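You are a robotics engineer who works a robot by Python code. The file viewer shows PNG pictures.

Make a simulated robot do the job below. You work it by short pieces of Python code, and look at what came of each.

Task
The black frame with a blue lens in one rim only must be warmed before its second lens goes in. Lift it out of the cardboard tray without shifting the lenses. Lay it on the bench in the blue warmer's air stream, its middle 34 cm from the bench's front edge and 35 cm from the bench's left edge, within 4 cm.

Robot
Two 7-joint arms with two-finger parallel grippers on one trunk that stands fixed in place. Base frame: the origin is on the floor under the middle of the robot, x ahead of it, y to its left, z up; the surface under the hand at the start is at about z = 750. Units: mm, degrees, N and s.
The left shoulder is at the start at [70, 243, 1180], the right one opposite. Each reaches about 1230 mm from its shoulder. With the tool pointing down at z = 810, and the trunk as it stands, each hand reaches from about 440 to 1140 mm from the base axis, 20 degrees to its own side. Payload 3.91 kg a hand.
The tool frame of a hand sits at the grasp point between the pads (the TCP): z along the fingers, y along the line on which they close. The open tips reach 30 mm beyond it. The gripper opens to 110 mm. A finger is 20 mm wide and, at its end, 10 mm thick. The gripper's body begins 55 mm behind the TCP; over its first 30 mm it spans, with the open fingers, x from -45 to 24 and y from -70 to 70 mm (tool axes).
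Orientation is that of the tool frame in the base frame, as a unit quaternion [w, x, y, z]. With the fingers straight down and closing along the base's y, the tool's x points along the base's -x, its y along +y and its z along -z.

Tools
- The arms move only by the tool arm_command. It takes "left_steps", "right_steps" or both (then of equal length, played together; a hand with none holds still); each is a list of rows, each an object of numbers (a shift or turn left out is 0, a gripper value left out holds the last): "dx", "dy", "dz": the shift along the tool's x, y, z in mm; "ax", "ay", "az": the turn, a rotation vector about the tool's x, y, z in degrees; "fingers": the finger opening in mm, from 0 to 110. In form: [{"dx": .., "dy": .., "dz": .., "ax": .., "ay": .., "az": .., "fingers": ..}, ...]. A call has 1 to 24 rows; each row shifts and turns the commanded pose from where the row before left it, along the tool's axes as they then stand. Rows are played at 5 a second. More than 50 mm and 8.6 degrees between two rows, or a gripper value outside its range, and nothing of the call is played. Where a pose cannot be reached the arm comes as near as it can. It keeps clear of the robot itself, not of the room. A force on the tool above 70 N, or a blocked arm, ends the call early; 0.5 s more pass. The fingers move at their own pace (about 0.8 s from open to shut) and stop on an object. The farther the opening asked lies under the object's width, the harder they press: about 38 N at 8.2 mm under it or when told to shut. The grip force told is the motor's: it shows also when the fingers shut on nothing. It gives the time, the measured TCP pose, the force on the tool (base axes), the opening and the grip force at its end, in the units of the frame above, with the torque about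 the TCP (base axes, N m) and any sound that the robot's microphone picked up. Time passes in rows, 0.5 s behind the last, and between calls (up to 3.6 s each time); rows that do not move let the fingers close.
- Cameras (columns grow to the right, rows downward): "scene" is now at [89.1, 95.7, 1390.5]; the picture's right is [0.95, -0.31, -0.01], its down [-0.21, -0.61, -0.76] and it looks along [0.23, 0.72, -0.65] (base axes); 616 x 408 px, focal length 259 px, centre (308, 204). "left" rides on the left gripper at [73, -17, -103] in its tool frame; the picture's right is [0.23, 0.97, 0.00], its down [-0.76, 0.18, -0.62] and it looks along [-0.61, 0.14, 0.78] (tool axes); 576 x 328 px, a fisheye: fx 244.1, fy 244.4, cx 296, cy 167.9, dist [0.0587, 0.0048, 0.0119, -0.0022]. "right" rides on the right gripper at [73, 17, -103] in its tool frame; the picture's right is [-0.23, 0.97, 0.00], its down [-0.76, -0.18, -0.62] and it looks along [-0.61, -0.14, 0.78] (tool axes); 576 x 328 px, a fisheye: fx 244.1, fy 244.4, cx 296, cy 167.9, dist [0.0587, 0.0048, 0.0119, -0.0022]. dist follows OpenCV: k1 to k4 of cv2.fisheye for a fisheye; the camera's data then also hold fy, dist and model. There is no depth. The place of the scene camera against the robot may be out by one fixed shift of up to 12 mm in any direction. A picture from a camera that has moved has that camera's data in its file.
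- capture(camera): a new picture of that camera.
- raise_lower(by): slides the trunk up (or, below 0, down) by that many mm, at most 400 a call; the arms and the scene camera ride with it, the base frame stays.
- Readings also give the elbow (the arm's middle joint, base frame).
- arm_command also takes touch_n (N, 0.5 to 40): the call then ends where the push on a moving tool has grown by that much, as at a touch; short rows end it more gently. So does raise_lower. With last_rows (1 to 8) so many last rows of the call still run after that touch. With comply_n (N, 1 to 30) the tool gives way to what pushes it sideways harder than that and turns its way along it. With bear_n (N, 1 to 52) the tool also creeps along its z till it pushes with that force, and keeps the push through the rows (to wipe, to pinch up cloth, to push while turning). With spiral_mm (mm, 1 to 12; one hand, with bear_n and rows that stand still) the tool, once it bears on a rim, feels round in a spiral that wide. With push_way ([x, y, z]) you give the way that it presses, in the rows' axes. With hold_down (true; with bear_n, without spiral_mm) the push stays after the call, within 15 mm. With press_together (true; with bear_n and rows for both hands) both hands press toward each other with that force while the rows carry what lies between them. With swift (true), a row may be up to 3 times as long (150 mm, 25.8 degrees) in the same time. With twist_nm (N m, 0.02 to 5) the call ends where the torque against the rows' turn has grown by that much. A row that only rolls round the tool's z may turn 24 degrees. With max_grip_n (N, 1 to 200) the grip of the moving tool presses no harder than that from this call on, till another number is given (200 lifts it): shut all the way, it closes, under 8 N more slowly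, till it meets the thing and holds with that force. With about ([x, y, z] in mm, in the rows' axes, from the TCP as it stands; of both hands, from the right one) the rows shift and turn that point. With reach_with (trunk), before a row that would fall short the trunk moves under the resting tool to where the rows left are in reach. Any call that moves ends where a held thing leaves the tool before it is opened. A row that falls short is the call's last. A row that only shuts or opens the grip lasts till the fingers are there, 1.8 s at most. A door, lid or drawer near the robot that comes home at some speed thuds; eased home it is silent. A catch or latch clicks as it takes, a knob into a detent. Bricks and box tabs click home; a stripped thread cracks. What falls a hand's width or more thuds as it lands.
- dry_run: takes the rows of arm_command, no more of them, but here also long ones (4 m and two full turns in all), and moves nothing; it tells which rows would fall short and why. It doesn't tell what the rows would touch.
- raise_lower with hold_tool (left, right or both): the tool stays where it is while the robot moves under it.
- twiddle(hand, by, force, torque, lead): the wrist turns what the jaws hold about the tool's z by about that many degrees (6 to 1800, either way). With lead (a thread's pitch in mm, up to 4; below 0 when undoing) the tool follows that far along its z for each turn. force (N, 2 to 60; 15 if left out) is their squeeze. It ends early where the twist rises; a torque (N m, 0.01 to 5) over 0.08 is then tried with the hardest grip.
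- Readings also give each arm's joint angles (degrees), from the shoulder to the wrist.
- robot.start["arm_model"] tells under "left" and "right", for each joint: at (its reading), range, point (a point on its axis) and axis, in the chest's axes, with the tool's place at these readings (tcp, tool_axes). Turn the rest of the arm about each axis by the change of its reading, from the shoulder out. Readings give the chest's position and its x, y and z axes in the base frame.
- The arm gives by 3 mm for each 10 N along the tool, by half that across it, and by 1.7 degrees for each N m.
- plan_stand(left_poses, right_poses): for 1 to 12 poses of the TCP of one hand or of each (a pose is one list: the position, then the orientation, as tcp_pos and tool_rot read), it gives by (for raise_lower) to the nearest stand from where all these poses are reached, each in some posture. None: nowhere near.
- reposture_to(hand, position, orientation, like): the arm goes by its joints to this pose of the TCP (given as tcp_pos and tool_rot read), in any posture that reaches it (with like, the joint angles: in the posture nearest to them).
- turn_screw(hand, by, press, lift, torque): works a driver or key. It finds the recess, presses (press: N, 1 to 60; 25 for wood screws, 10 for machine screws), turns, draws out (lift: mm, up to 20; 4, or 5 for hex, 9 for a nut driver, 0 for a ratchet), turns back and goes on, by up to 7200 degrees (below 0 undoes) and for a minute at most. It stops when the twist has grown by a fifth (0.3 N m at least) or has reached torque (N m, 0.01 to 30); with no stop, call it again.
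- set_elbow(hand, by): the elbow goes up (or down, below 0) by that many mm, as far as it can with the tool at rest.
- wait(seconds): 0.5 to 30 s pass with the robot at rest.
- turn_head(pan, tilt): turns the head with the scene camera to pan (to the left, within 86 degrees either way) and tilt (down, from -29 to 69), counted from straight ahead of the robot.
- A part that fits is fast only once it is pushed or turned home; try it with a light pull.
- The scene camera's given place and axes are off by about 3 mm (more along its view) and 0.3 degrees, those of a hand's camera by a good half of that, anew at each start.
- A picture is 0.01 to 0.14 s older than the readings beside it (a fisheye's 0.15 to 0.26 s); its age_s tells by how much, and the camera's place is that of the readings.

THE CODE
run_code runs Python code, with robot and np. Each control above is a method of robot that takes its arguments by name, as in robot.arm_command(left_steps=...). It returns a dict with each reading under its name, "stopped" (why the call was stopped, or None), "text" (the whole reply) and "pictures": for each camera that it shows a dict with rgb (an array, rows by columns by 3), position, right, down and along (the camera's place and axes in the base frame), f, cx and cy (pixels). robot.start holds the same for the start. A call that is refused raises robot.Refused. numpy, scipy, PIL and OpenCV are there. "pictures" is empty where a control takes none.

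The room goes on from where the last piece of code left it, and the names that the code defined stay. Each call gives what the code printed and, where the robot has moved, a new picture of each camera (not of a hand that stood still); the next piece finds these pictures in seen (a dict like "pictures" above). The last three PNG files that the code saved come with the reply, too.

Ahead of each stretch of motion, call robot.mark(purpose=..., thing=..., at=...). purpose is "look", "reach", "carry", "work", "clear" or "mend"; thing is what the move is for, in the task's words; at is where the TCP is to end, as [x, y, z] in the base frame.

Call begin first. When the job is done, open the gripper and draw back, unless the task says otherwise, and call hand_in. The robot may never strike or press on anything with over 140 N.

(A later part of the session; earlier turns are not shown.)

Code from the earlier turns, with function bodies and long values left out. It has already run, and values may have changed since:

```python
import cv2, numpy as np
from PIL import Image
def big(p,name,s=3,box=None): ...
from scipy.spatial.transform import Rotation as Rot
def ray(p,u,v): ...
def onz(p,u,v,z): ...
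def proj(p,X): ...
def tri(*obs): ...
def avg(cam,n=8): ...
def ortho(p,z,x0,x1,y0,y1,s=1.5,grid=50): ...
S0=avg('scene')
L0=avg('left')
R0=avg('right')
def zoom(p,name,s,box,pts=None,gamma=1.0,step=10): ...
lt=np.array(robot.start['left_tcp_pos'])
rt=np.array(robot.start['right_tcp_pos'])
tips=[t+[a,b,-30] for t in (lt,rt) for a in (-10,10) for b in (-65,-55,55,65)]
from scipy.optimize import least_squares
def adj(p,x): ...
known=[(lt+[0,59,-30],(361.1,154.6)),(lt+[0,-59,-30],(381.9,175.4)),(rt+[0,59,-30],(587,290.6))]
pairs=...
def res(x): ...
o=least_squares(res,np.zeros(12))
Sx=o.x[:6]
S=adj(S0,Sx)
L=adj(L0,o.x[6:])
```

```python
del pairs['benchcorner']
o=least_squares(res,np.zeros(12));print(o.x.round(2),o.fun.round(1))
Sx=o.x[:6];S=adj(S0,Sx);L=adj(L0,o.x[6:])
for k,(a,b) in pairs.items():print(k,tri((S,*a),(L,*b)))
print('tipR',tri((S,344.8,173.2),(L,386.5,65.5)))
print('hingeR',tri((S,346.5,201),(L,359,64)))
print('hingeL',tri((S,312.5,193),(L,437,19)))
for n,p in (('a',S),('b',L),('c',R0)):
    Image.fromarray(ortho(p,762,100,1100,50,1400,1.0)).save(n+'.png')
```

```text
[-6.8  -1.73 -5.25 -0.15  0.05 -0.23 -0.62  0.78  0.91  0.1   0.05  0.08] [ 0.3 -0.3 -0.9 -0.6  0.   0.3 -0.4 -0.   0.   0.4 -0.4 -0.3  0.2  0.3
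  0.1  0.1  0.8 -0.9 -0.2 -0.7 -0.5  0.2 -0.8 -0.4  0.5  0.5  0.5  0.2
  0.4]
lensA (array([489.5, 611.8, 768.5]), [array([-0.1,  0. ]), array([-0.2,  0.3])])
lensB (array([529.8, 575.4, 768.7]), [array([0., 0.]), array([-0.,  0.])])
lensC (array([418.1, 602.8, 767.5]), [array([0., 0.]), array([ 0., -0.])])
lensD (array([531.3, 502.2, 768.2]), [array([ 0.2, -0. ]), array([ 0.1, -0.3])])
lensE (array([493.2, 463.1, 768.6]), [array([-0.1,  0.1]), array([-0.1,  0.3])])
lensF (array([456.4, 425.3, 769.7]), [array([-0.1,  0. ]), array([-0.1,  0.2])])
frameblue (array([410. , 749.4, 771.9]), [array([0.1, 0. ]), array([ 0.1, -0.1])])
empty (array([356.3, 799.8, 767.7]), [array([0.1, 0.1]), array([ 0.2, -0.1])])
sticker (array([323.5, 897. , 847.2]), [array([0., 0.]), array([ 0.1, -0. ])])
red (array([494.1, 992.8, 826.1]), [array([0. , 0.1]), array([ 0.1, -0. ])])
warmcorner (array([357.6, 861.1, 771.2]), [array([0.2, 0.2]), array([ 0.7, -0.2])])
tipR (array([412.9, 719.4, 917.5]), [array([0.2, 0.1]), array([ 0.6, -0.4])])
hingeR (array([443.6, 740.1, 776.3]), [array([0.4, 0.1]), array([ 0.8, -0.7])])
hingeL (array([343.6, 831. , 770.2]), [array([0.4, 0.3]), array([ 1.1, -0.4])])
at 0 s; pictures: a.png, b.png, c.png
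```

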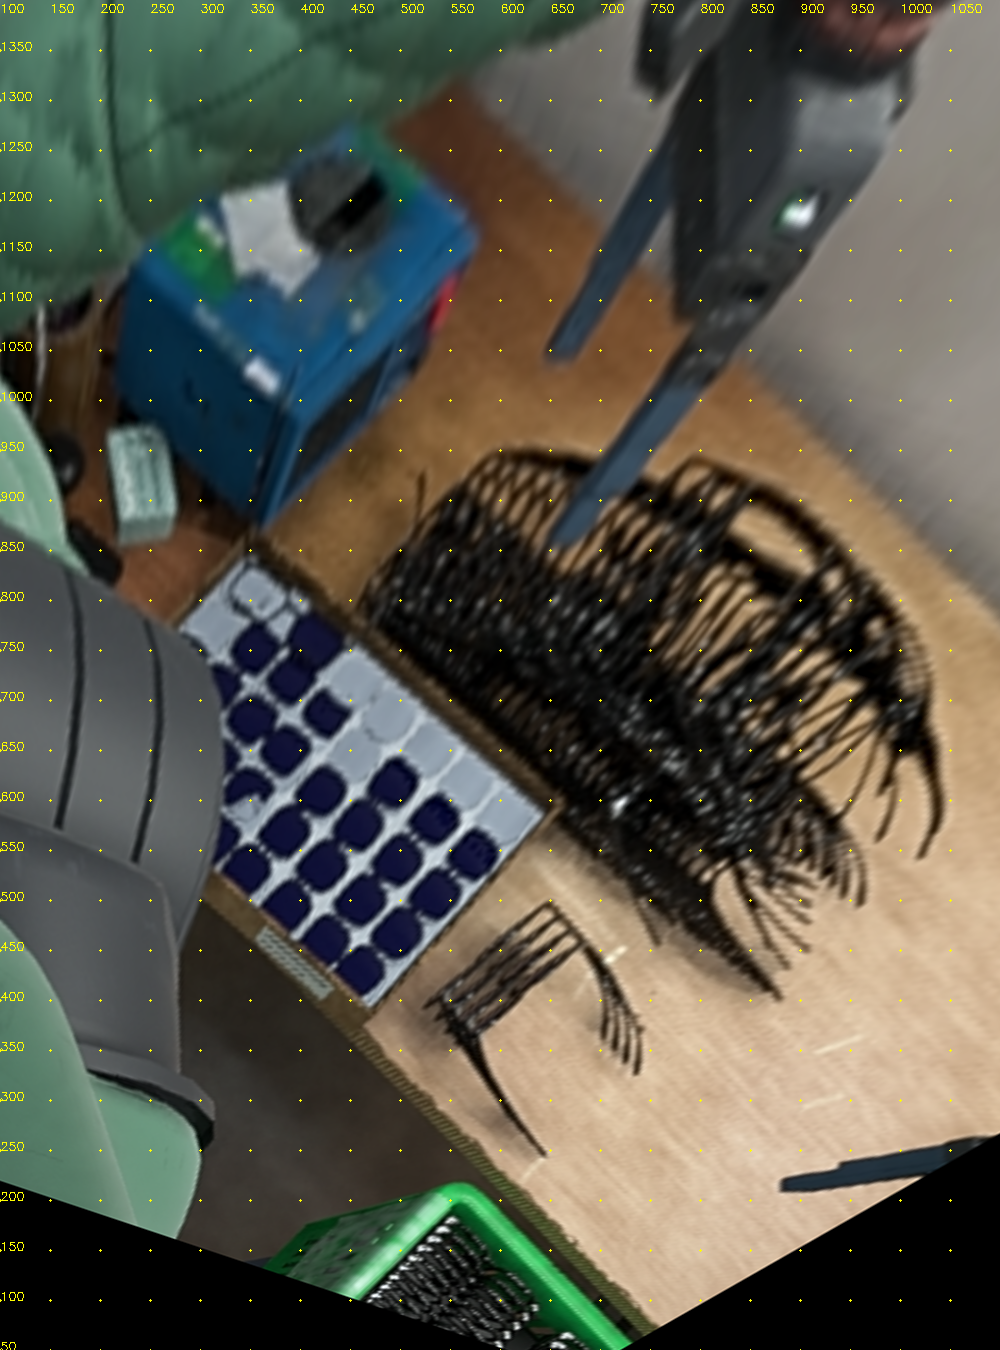

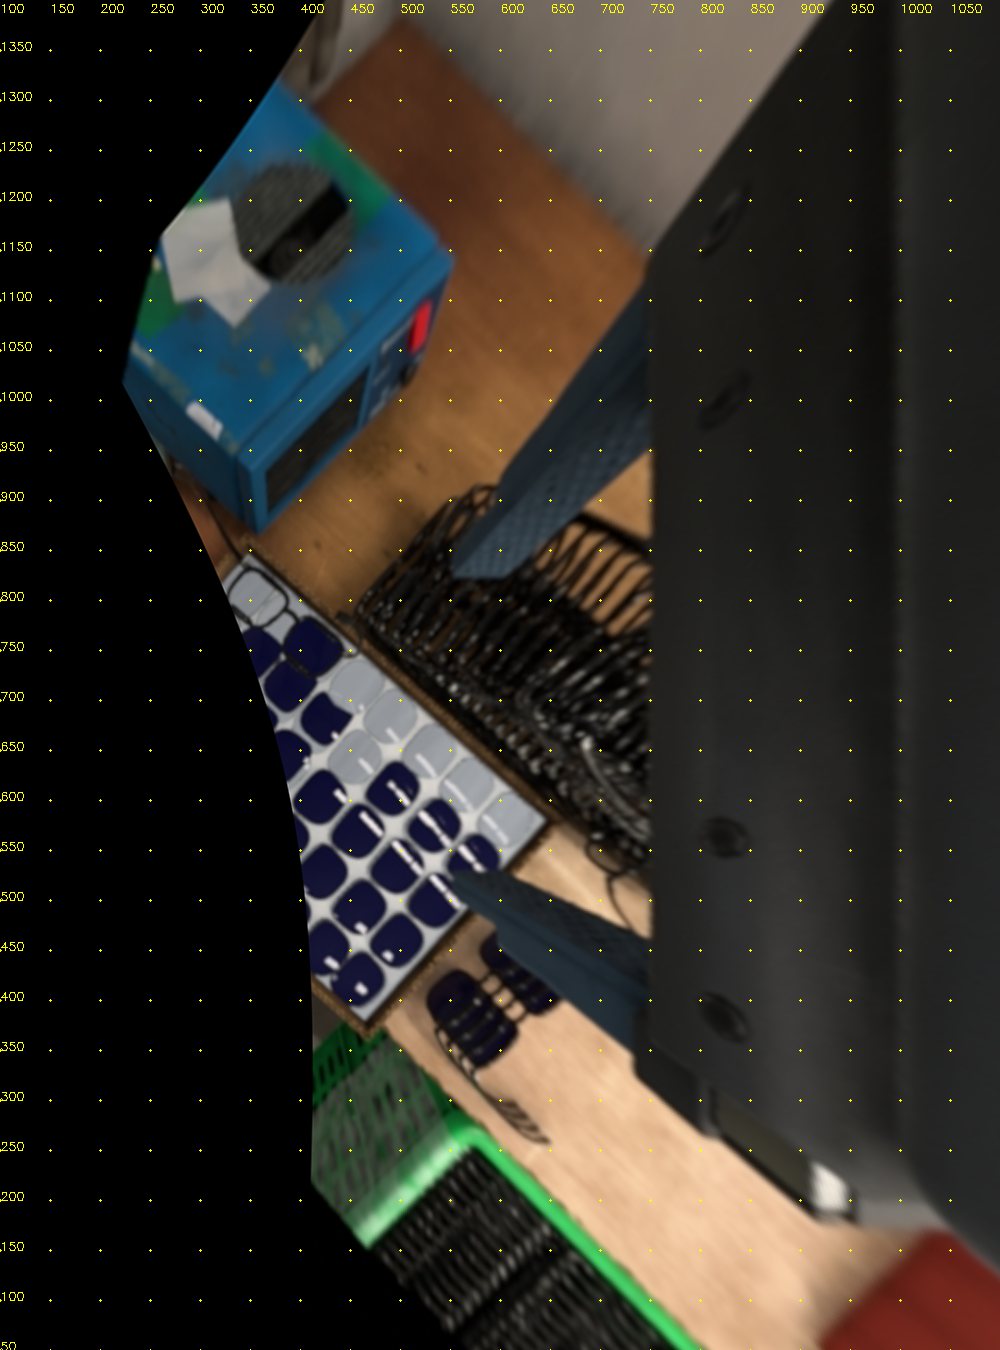

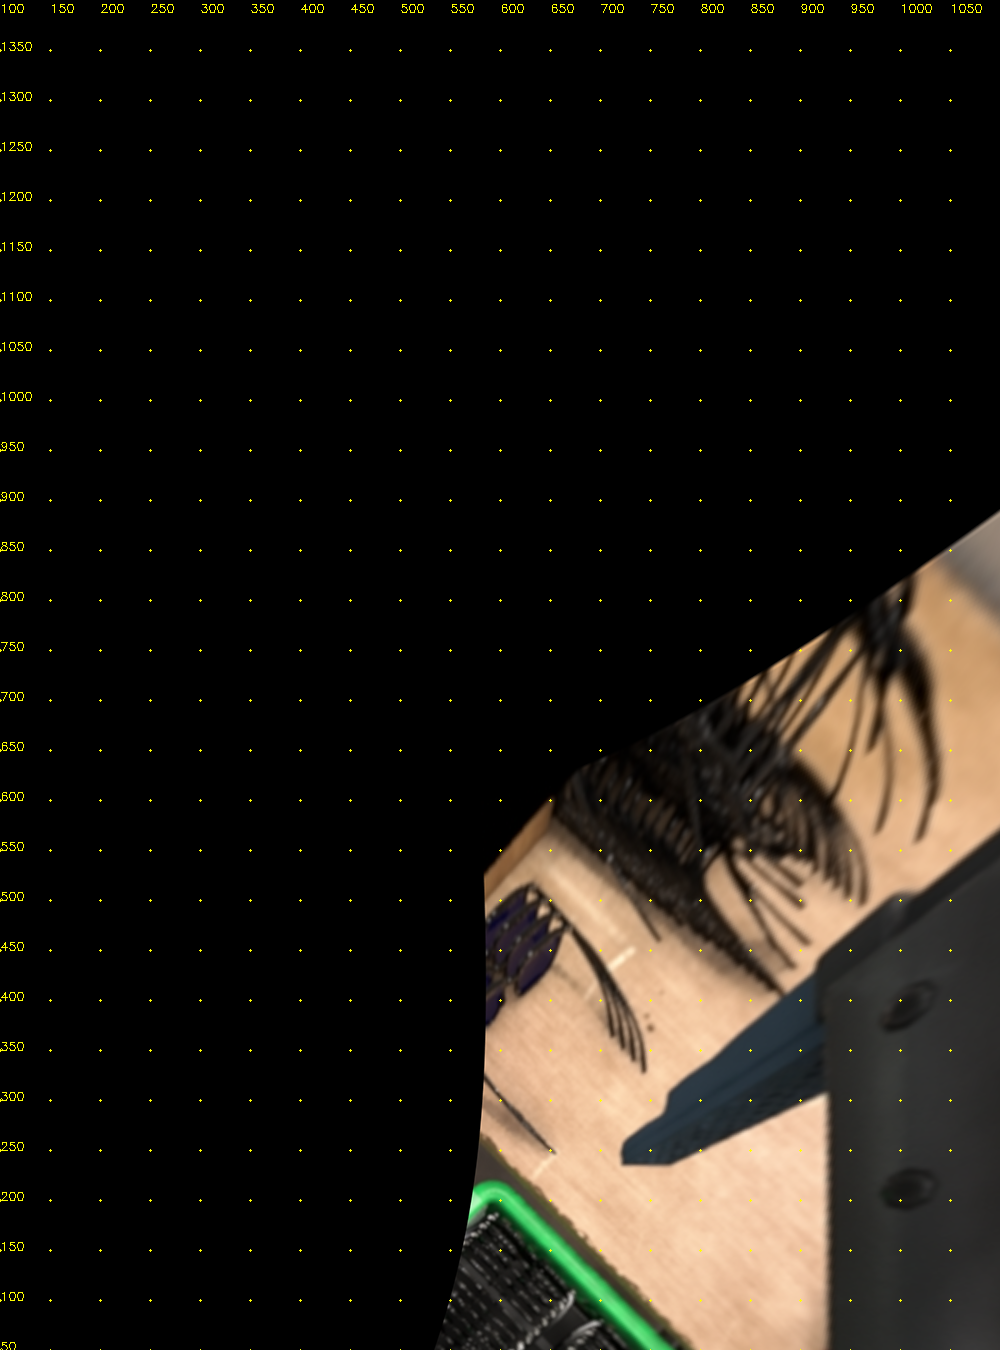

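```python
zoom(R0,'a.png',6,(200,0,460,230),None,0.8)
zoom(L0,'b.png',8,(430,100,576,240),None,0.8)
for uv in [(411,288),(477,313),(540,338.5),(610,366)]:print('S',onz(S,*uv,751).round())
for uv in [(556.5,169),(562,134),(450,222),(500,197)]:print('L',onz(L,*uv,751).round())
for uv in [(121,48),(100,75),(30,190)]:print('Lfront',onz(L,*uv,751).round())
for uv in [(320.5,133.3),(405,151),(612,190)]:print('Sback',onz(S,*uv,751).round())
zoom(S0,'c.png',3,(0,0,616,408),None,0.8,20)
```

```text
S [467. 374. 751.]
S [582. 262. 751.]
S [673. 167. 751.]
S [761.  77. 751.]
L [ 504. 1414.  751.]
L [ 414. 1314.  751.]
L [ 755. 1157.  751.]
L [ 639. 1264.  751.]
Lfront [490. 366. 751.]
Lfront [542. 314. 751.]
Lfront [ 946. -100.  751.]
Sback [ 567. 1345.  751.]
Sback [ 891. 1025.  751.]
Sback [1484.  491.  751.]
at 0 s; pictures: a.png, b.png, c.png
```

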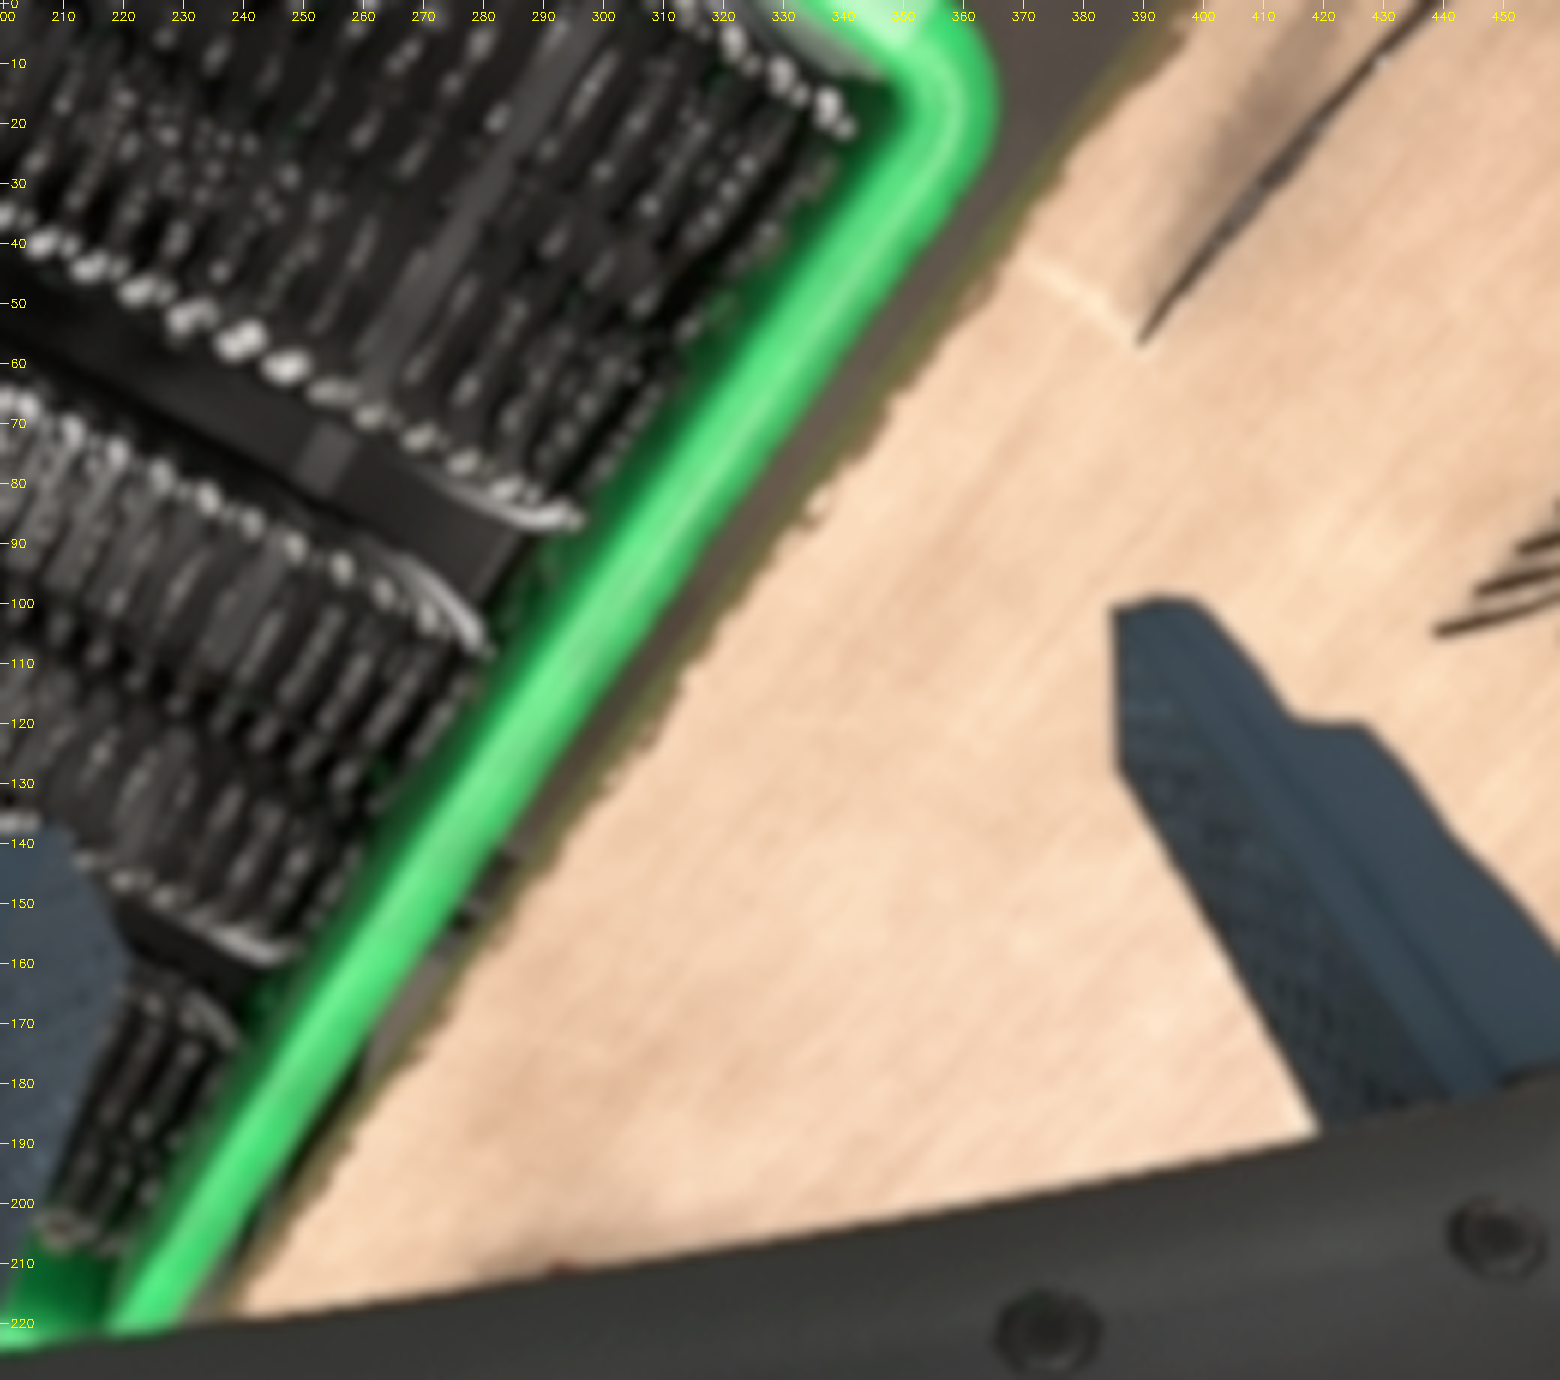

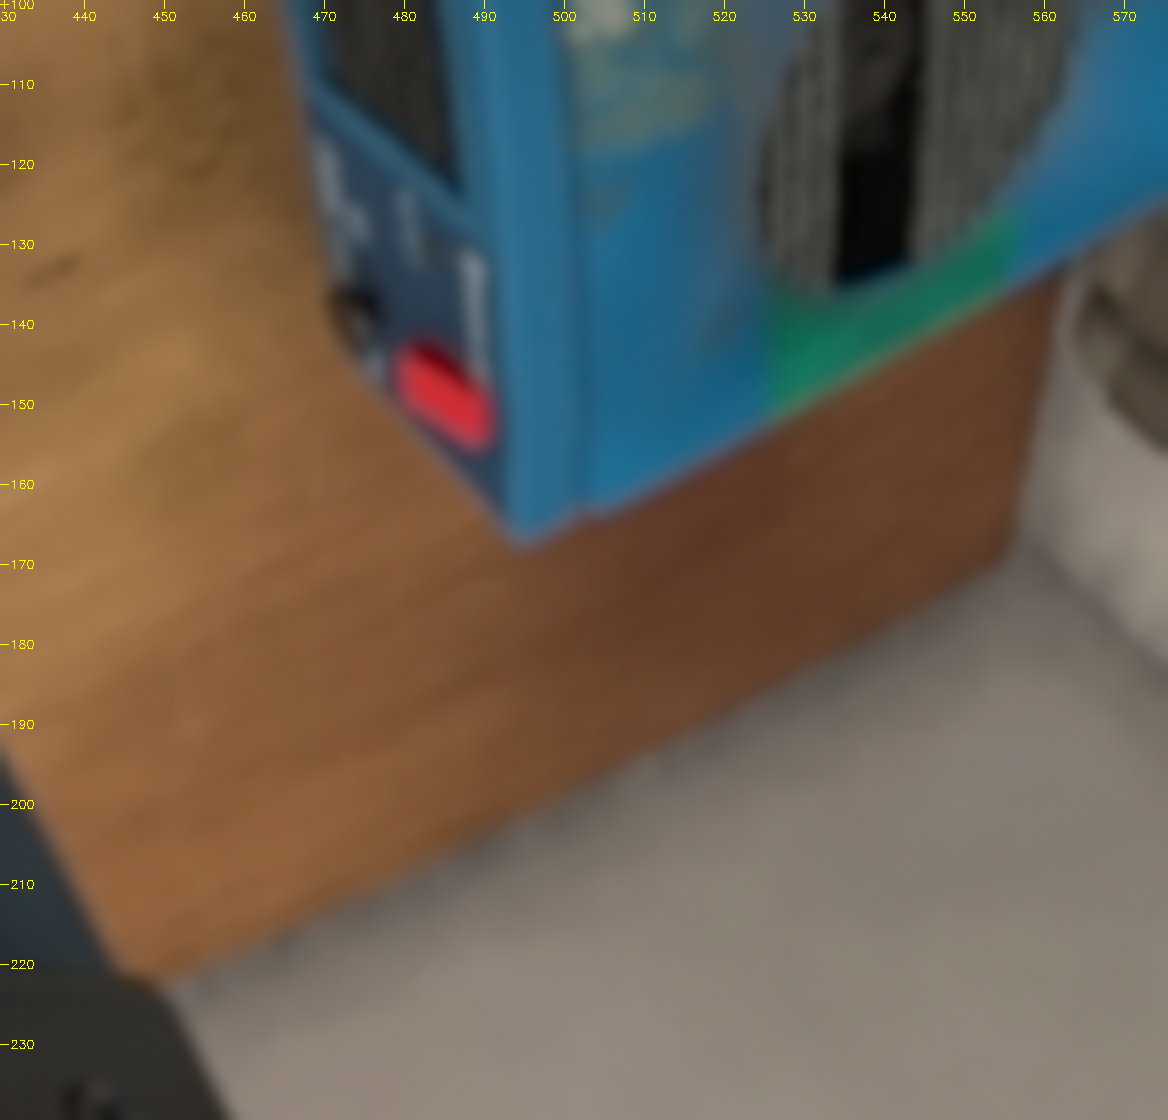

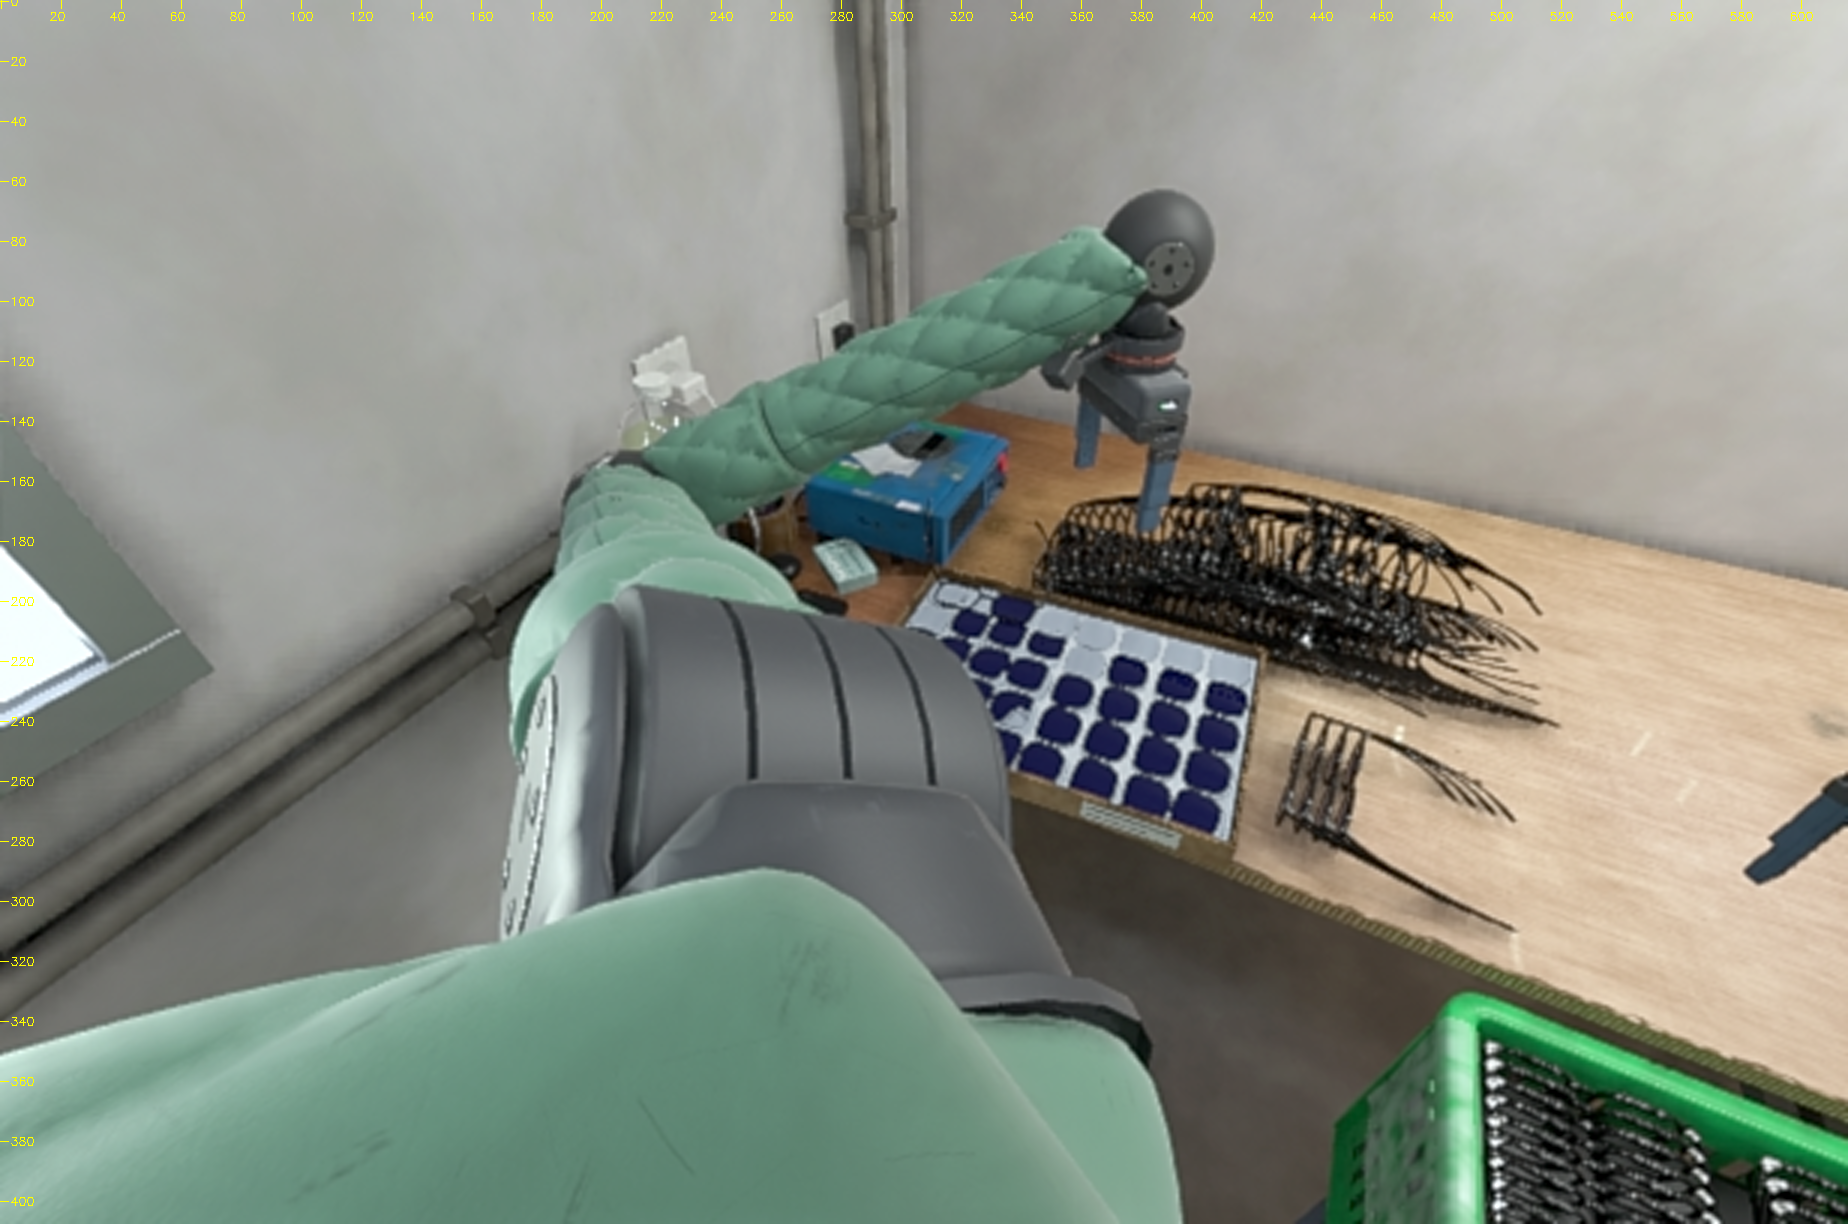

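```python
for uv in [(396,5),(348,68),(300,133),(240,217)]:print('R',onz(R0,*uv,751).round())
def Q(q):return Rot.from_quat([q[1],q[2],q[3],q[0]])
def toq(R):x,y,z,w=R.as_quat();return [w,x,y,z]
Rdown=Q([0,0,1,0])
def yawR(a):return Rot.from_euler('z',a,degrees=True)*Rdown
def rows_from(p0,R0_,poses,fing=None):
    rows=[];p=np.array(p0,float);R=R0_
    for i,(q,Rq) in enumerate(poses):
        d=R.inv().apply(q-p);a=(R.inv()*Rq).as_rotvec(degrees=True)
        r=dict(zip(('dx','dy','dz','ax','ay','az'),map(float,np.r_[d,a])))
        if fing is not None:r['fingers']=float(fing[i])
        rows.append(r);p=np.array(q,float);R=Rq
    return rows
def ease(n):
    t=np.arange(1,n+1)/n;return t*t*(3-2*t)
def line(p0,Ra,p1,Rb,n):
    rv=(Ra.inv()*Rb).as_rotvec();p0=np.array(p0,float);p1=np.array(p1,float)
    return [(p0+(p1-p0)*s,Ra*Rot.from_rotvec(rv*s)) for s in ease(n)]
cp=lt.copy();cR=Q(robot.start['left_tool_rot'])
p1=np.array([428,735,975.]);R1=yawR(47.5)
rows=rows_from(cp,cR,line(cp,cR,p1,R1,10),110-(110-44)*ease(10))
print(robot.dry_run(left_steps=rows)['text'])
for yw,pp in((-45,[420,820,880]),(135,[505,930,880])):
    print(robot.dry_run(left_steps=rows_from(cp,cR,[(p1,R1),(np.array([428,735,890.]),R1),(np.array([428,735,1000.]),R1),(np.array(pp)+[0,0,120.],yawR(yw)),(np.array(pp,float),yawR(yw))]))['text'])
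for z in (900,950,1000,1050):print('bottle cap',onz(S,217,127,z).round())
```

```text
R [587. 266. 751.]
R [665. 188. 751.]
R [756.  97. 751.]
R [933. -79. 751.]
every row is in reach
every row is in reach
every row is in reach
bottle cap [  43. 1260.  900.]
bottle cap [  47. 1139.  950.]
bottle cap [  51. 1019. 1000.]
bottle cap [  55.  899. 1050.]
at 0 s; pictures: scene
```

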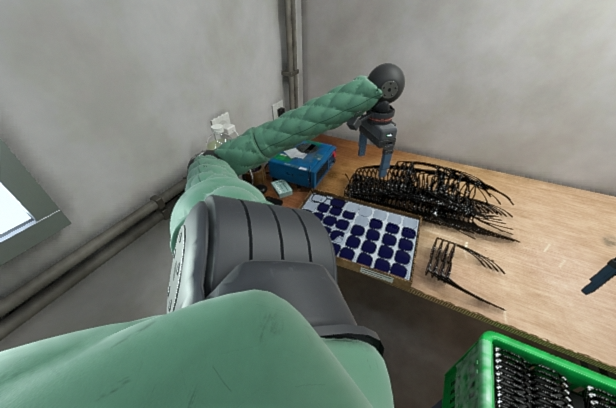

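```python
def az(p,u,v):
    r=ray(p,u,v);return r[:2]/np.linalg.norm(r[:2])
for a,b in(((302.5,100),(557.5,167)),((301,20),(575,183))):
    A=np.c_[az(S,*a),-az(L,*b)];t=np.linalg.solve(A,(L['position']-S['position'])[:2]);c=S['position'][:2]+t[0]*az(S,*a);print('corner',c,c[1]-c[0],c.sum())
M=robot.start['arm_model']['left'];CP=np.array(robot.start['chest position']);CA=np.array(robot.start['chest axes'])
def fk(q):
    pts=np.array(M['point']+[M['tcp']]);ax=np.array(M['axis']);T=np.array(M['tool_axes'])
    for i in range(7):
        R=Rot.from_rotvec(ax[i]/np.linalg.norm(ax[i])*np.radians(q[i]-M['at'][i]))
        pts[i+1:]=R.apply(pts[i+1:]-pts[i])+pts[i]
        if i<6:ax[i+1:]=R.apply(ax[i+1:])
        T=R.apply(T)
    return pts@CA+CP,Rot.from_matrix((T@CA).T)
q=np.array(M['at']);pts,Rm=fk(q);print(pts.round());off=lt-pts[-1]
def ik(q,p,R):
    q=q.copy()
    for _ in range(6):
        pts,Rc=fk(q);e=np.r_[(p-off-pts[-1])/1000,(R*Rc.inv()).as_rotvec()]
        J=np.zeros((6,7))
        for i in range(7):
            d=q.copy();d[i]+=.01;p2,R2=fk(d);J[:,i]=np.r_[(p2[-1]-pts[-1])/1000,(R2*Rc.inv()).as_rotvec()]/.01
        q+=np.linalg.pinv(J)@e
    return q
W=[(cp,cR),(p1,R1),(np.array([428,735,890.]),R1),(np.array([428,735,990.]),R1),(np.array([420,820,990.]),yawR(-45)),(np.array([420,820,875.]),yawR(-45))]
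for (a,Ra),(b,Rb) in zip(W,W[1:]):
    for p,R in line(a,Ra,b,Rb,10):q=ik(q,p,R)
    e=fk(q)[0][3];print(b,q.round(),e.round(),(912-(e[1]-e[0]))/1.414)
zoom(S0,'a.png',10,(165,95,305,215),list(fk(np.array(M['at']))[0]),0.7)
```

```text
corner [ 507.06176361 1475.05924128] 967.9974776714243 1982.121004895058
corner [ 503.18505729 1462.47154148] 959.2864841935498 1965.6565987663903
[[  70.  156. 1180.]
 [  70.  243. 1180.]
 [  41.  391. 1121.]
 [   8.  749.  996.]
 [ 158.  739. 1061.]
 [ 448.  644. 1211.]
 [ 448.  645. 1156.]
 [ 449.  645. 1021.]]
[428. 735. 975.] [ -27.   59.   50.  118.   72. -119.   51.] [-24. 721. 942.] 118.33915113760192
[428. 735. 890.] [ -29.   55.   45.  117.   66. -112.   48.] [-49. 701. 916.] 114.72989628083899
[428. 735. 990.] [ -26.   60.   51.  118.   73. -120.   51.] [-19. 725. 948.] 119.27928335216103
[420. 820. 990.] [ -37.   63.   59.  109.   75. -113.  -50.] [-44. 740. 997.] 90.3879432040839
[420. 820. 875.] [ -39.   59.   50.  107.   69. -103.  -52.] [-68. 723. 969.] 85.64067995604641
at 0 s; pictures: a.png
```

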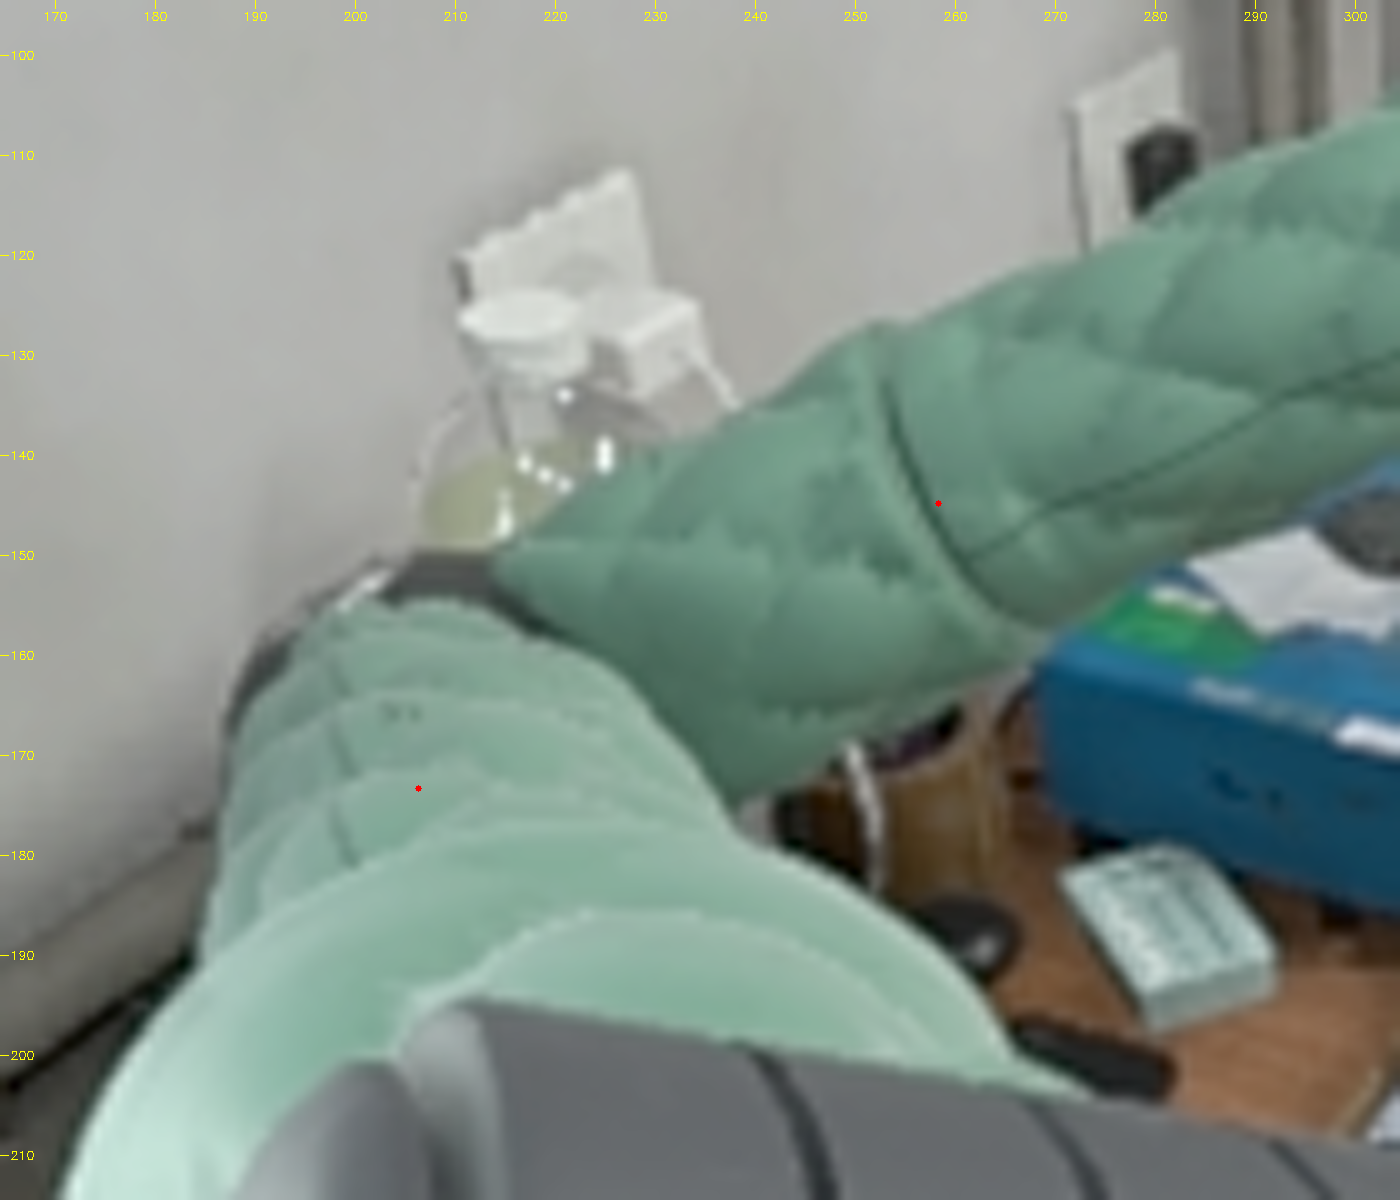

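```python
def go(poses,fing=None,**kw):
    global cp,cR,last
    r=robot.arm_command(left_steps=rows_from(cp,cR,poses,fing),**kw);last=r
    cp,cR=np.array(poses[-1][0],float),poses[-1][1]
    if r['stopped']:cp=np.array(r['left_tcp_pos']);cR=Q(r['left_tool_rot'])
    print({k:v for k,v in r.items() if k.startswith('left') or k in('stopped','t','chest position') or 'sound' in k})
    return r
p1=np.array([430,737,978.])
robot.mark(purpose='reach',thing='black frame with one blue lens',at=p1.tolist())
r=go(line(cp,cR,p1,R1,10),110-(110-44)*ease(10))
print(r['text'])
L1=avg('left');S1=adj(avg('scene'),Sx)
zoom(L1,'a.png',3,(0,0,576,328),None,0.7,20)
zoom(S1,'b.png',10,(270,115,410,225),None,0.7)
```

```text
{'stopped': None, 't': 3.3, 'left_tcp_pos': [428.6, 735.6, 979.3], 'left_tool_rot': [-0.001, -0.405, 0.915, 0.002], 'left_ft_force': [-0.2, -0.4, -0.2], 'left_wrist_torque': [0.01, 0.04, -0.02], 'left_opening': 43.2, 'left_grasp_force': 0.1, 'left_joint angles': [-42.7, 64.7, 58.2, 117.9, 78.6, -109.1, 53.8], 'left_elbow': [-51.2, 743.2, 1017.7], "left joints allow a turn about the tool's z of": [220.0, -120.0], 'chest position': [7.9, 5.8, 1179.3]}
t: 3.3
left_tcp_pos: [428.6, 735.6, 979.3]
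left_tool_rot: [-0.001, -0.405, 0.915, 0.002]
left_ft_force: [-0.2, -0.4, -0.2]
left_wrist_torque: [0.01, 0.04, -0.02]
left_opening: 43.2
left_grasp_force: 0.1
left_joint angles: [-42.7, 64.7, 58.2, 117.9, 78.6, -109.1, 53.8]
left_elbow: [-51.2, 743.2, 1017.7]
right_tcp_pos: [631.0, 116.1, 994.9]
right_tool_rot: [0.0, 0.0, 1.0, -0.002]
right_ft_force: [0.4, -0.6, 0.7]
right_wrist_torque: [0.01, -0.01, 0.01]
right_opening: 109.9
right_grasp_force: 0.0
right_joint angles: [80.9, 18.5, -79.1, 110.1, -95.7, 100.3, -89.8]
right_elbow: [591.4, -380.7, 1103.2]
left joints allow a turn about the tool's z of: [220.0, -120.0]
trunk travel left (down, up): [-625.0, 315.0]
chest position: [7.9, 5.8, 1179.3]
chest axes: [[1.0, 0.0, -0.0066], [0.0, 1.0, -0.0047], [0.0066, 0.0047, 1.0]]
head pan, tilt: [71.8, 40.0]
at 3 s; pictures: scene, left, a.png, b.png
```

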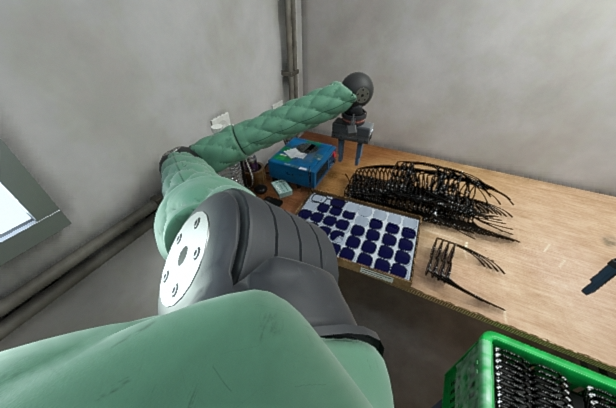

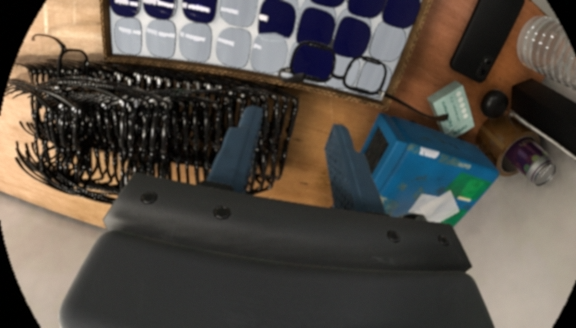

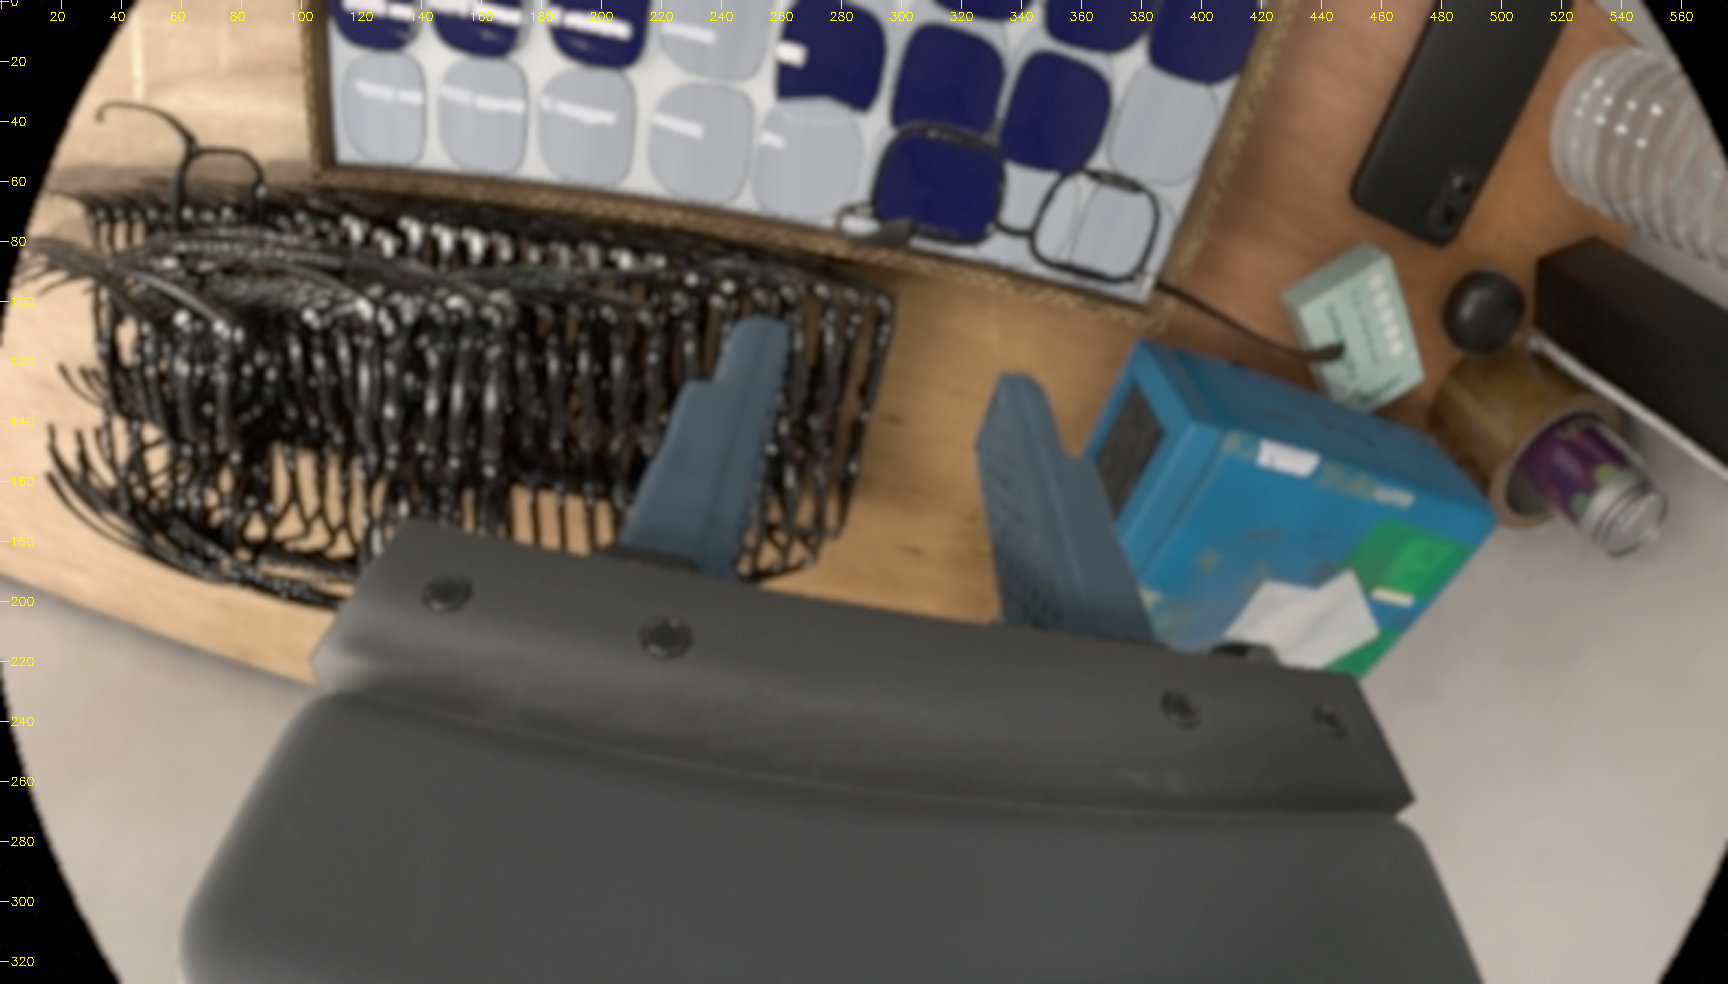

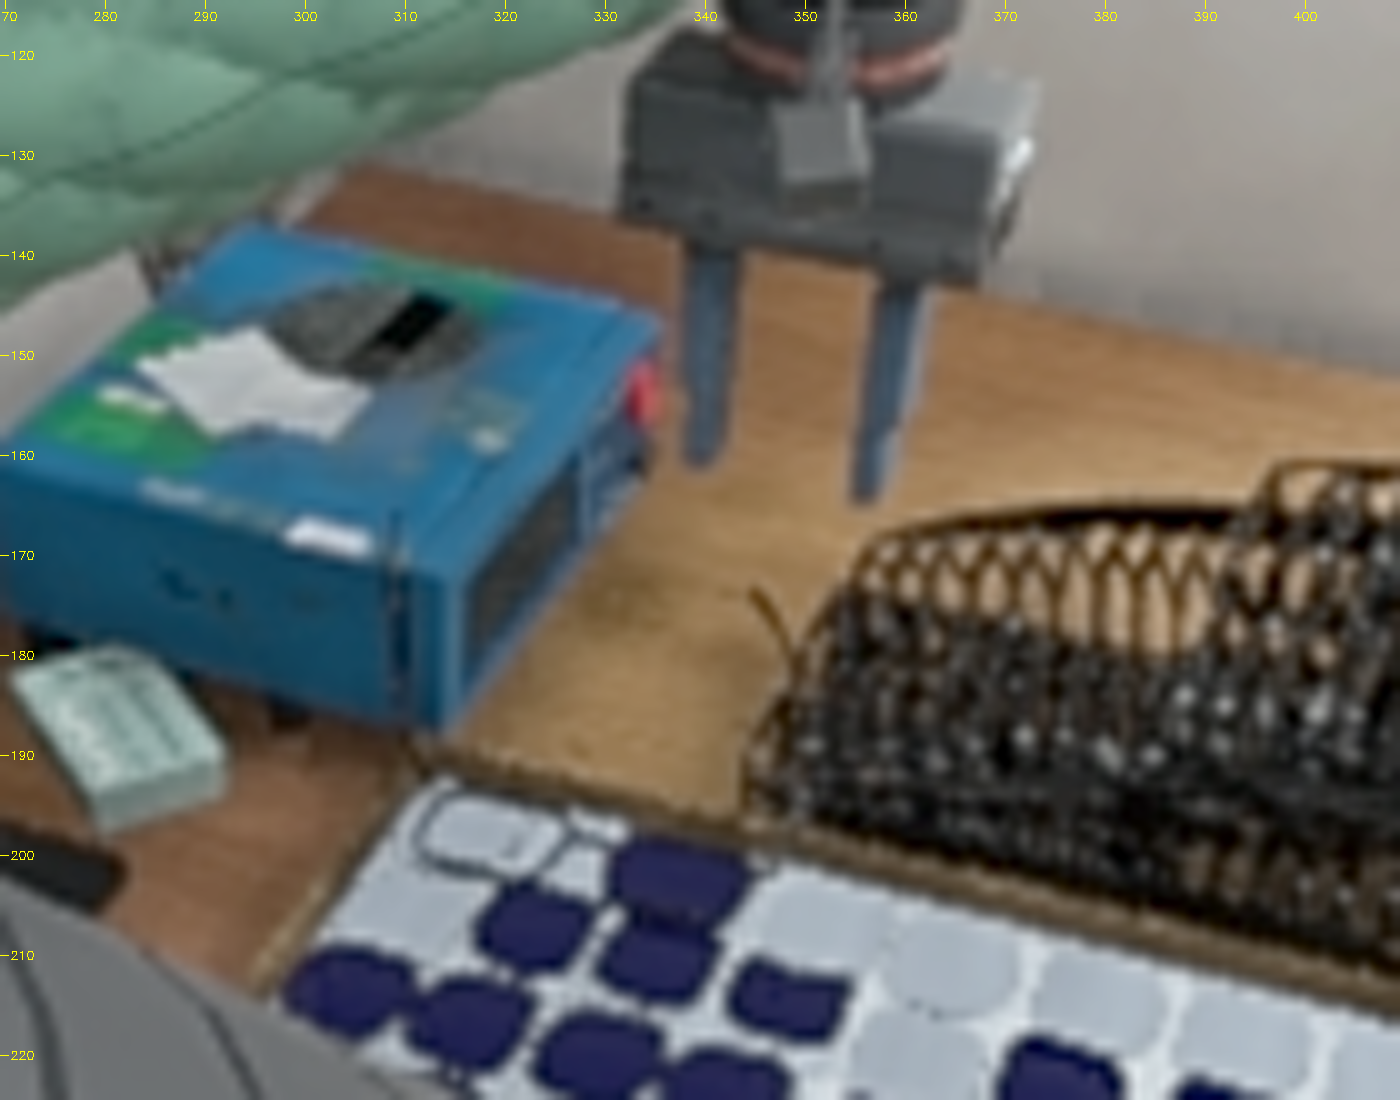

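```python
zoom(L1,'a.png',9,(265,30,460,135),None,0.6)
zoom(L0,'b.png',9,(345,0,520,90),None,0.5)
zoom(L1,'c.png',8,(450,0,576,140),None,0.6)
for uv in[(165,192),(140,212),(100,240),(222,120)]:
    r_=ray(S1,*uv);P_=S1['position'];t=(945-(P_[1]-P_[0]))/(r_[1]-r_[0]);print(uv,(P_+t*r_).round())
```

```text
(165, 192) [-133.  812.  910.]
(140, 212) [-196.  749.  901.]
(100, 240) [-276.  669.  900.]
(222, 120) [  73. 1018. 1023.]
at 3 s; pictures: a.png, b.png, c.png
```

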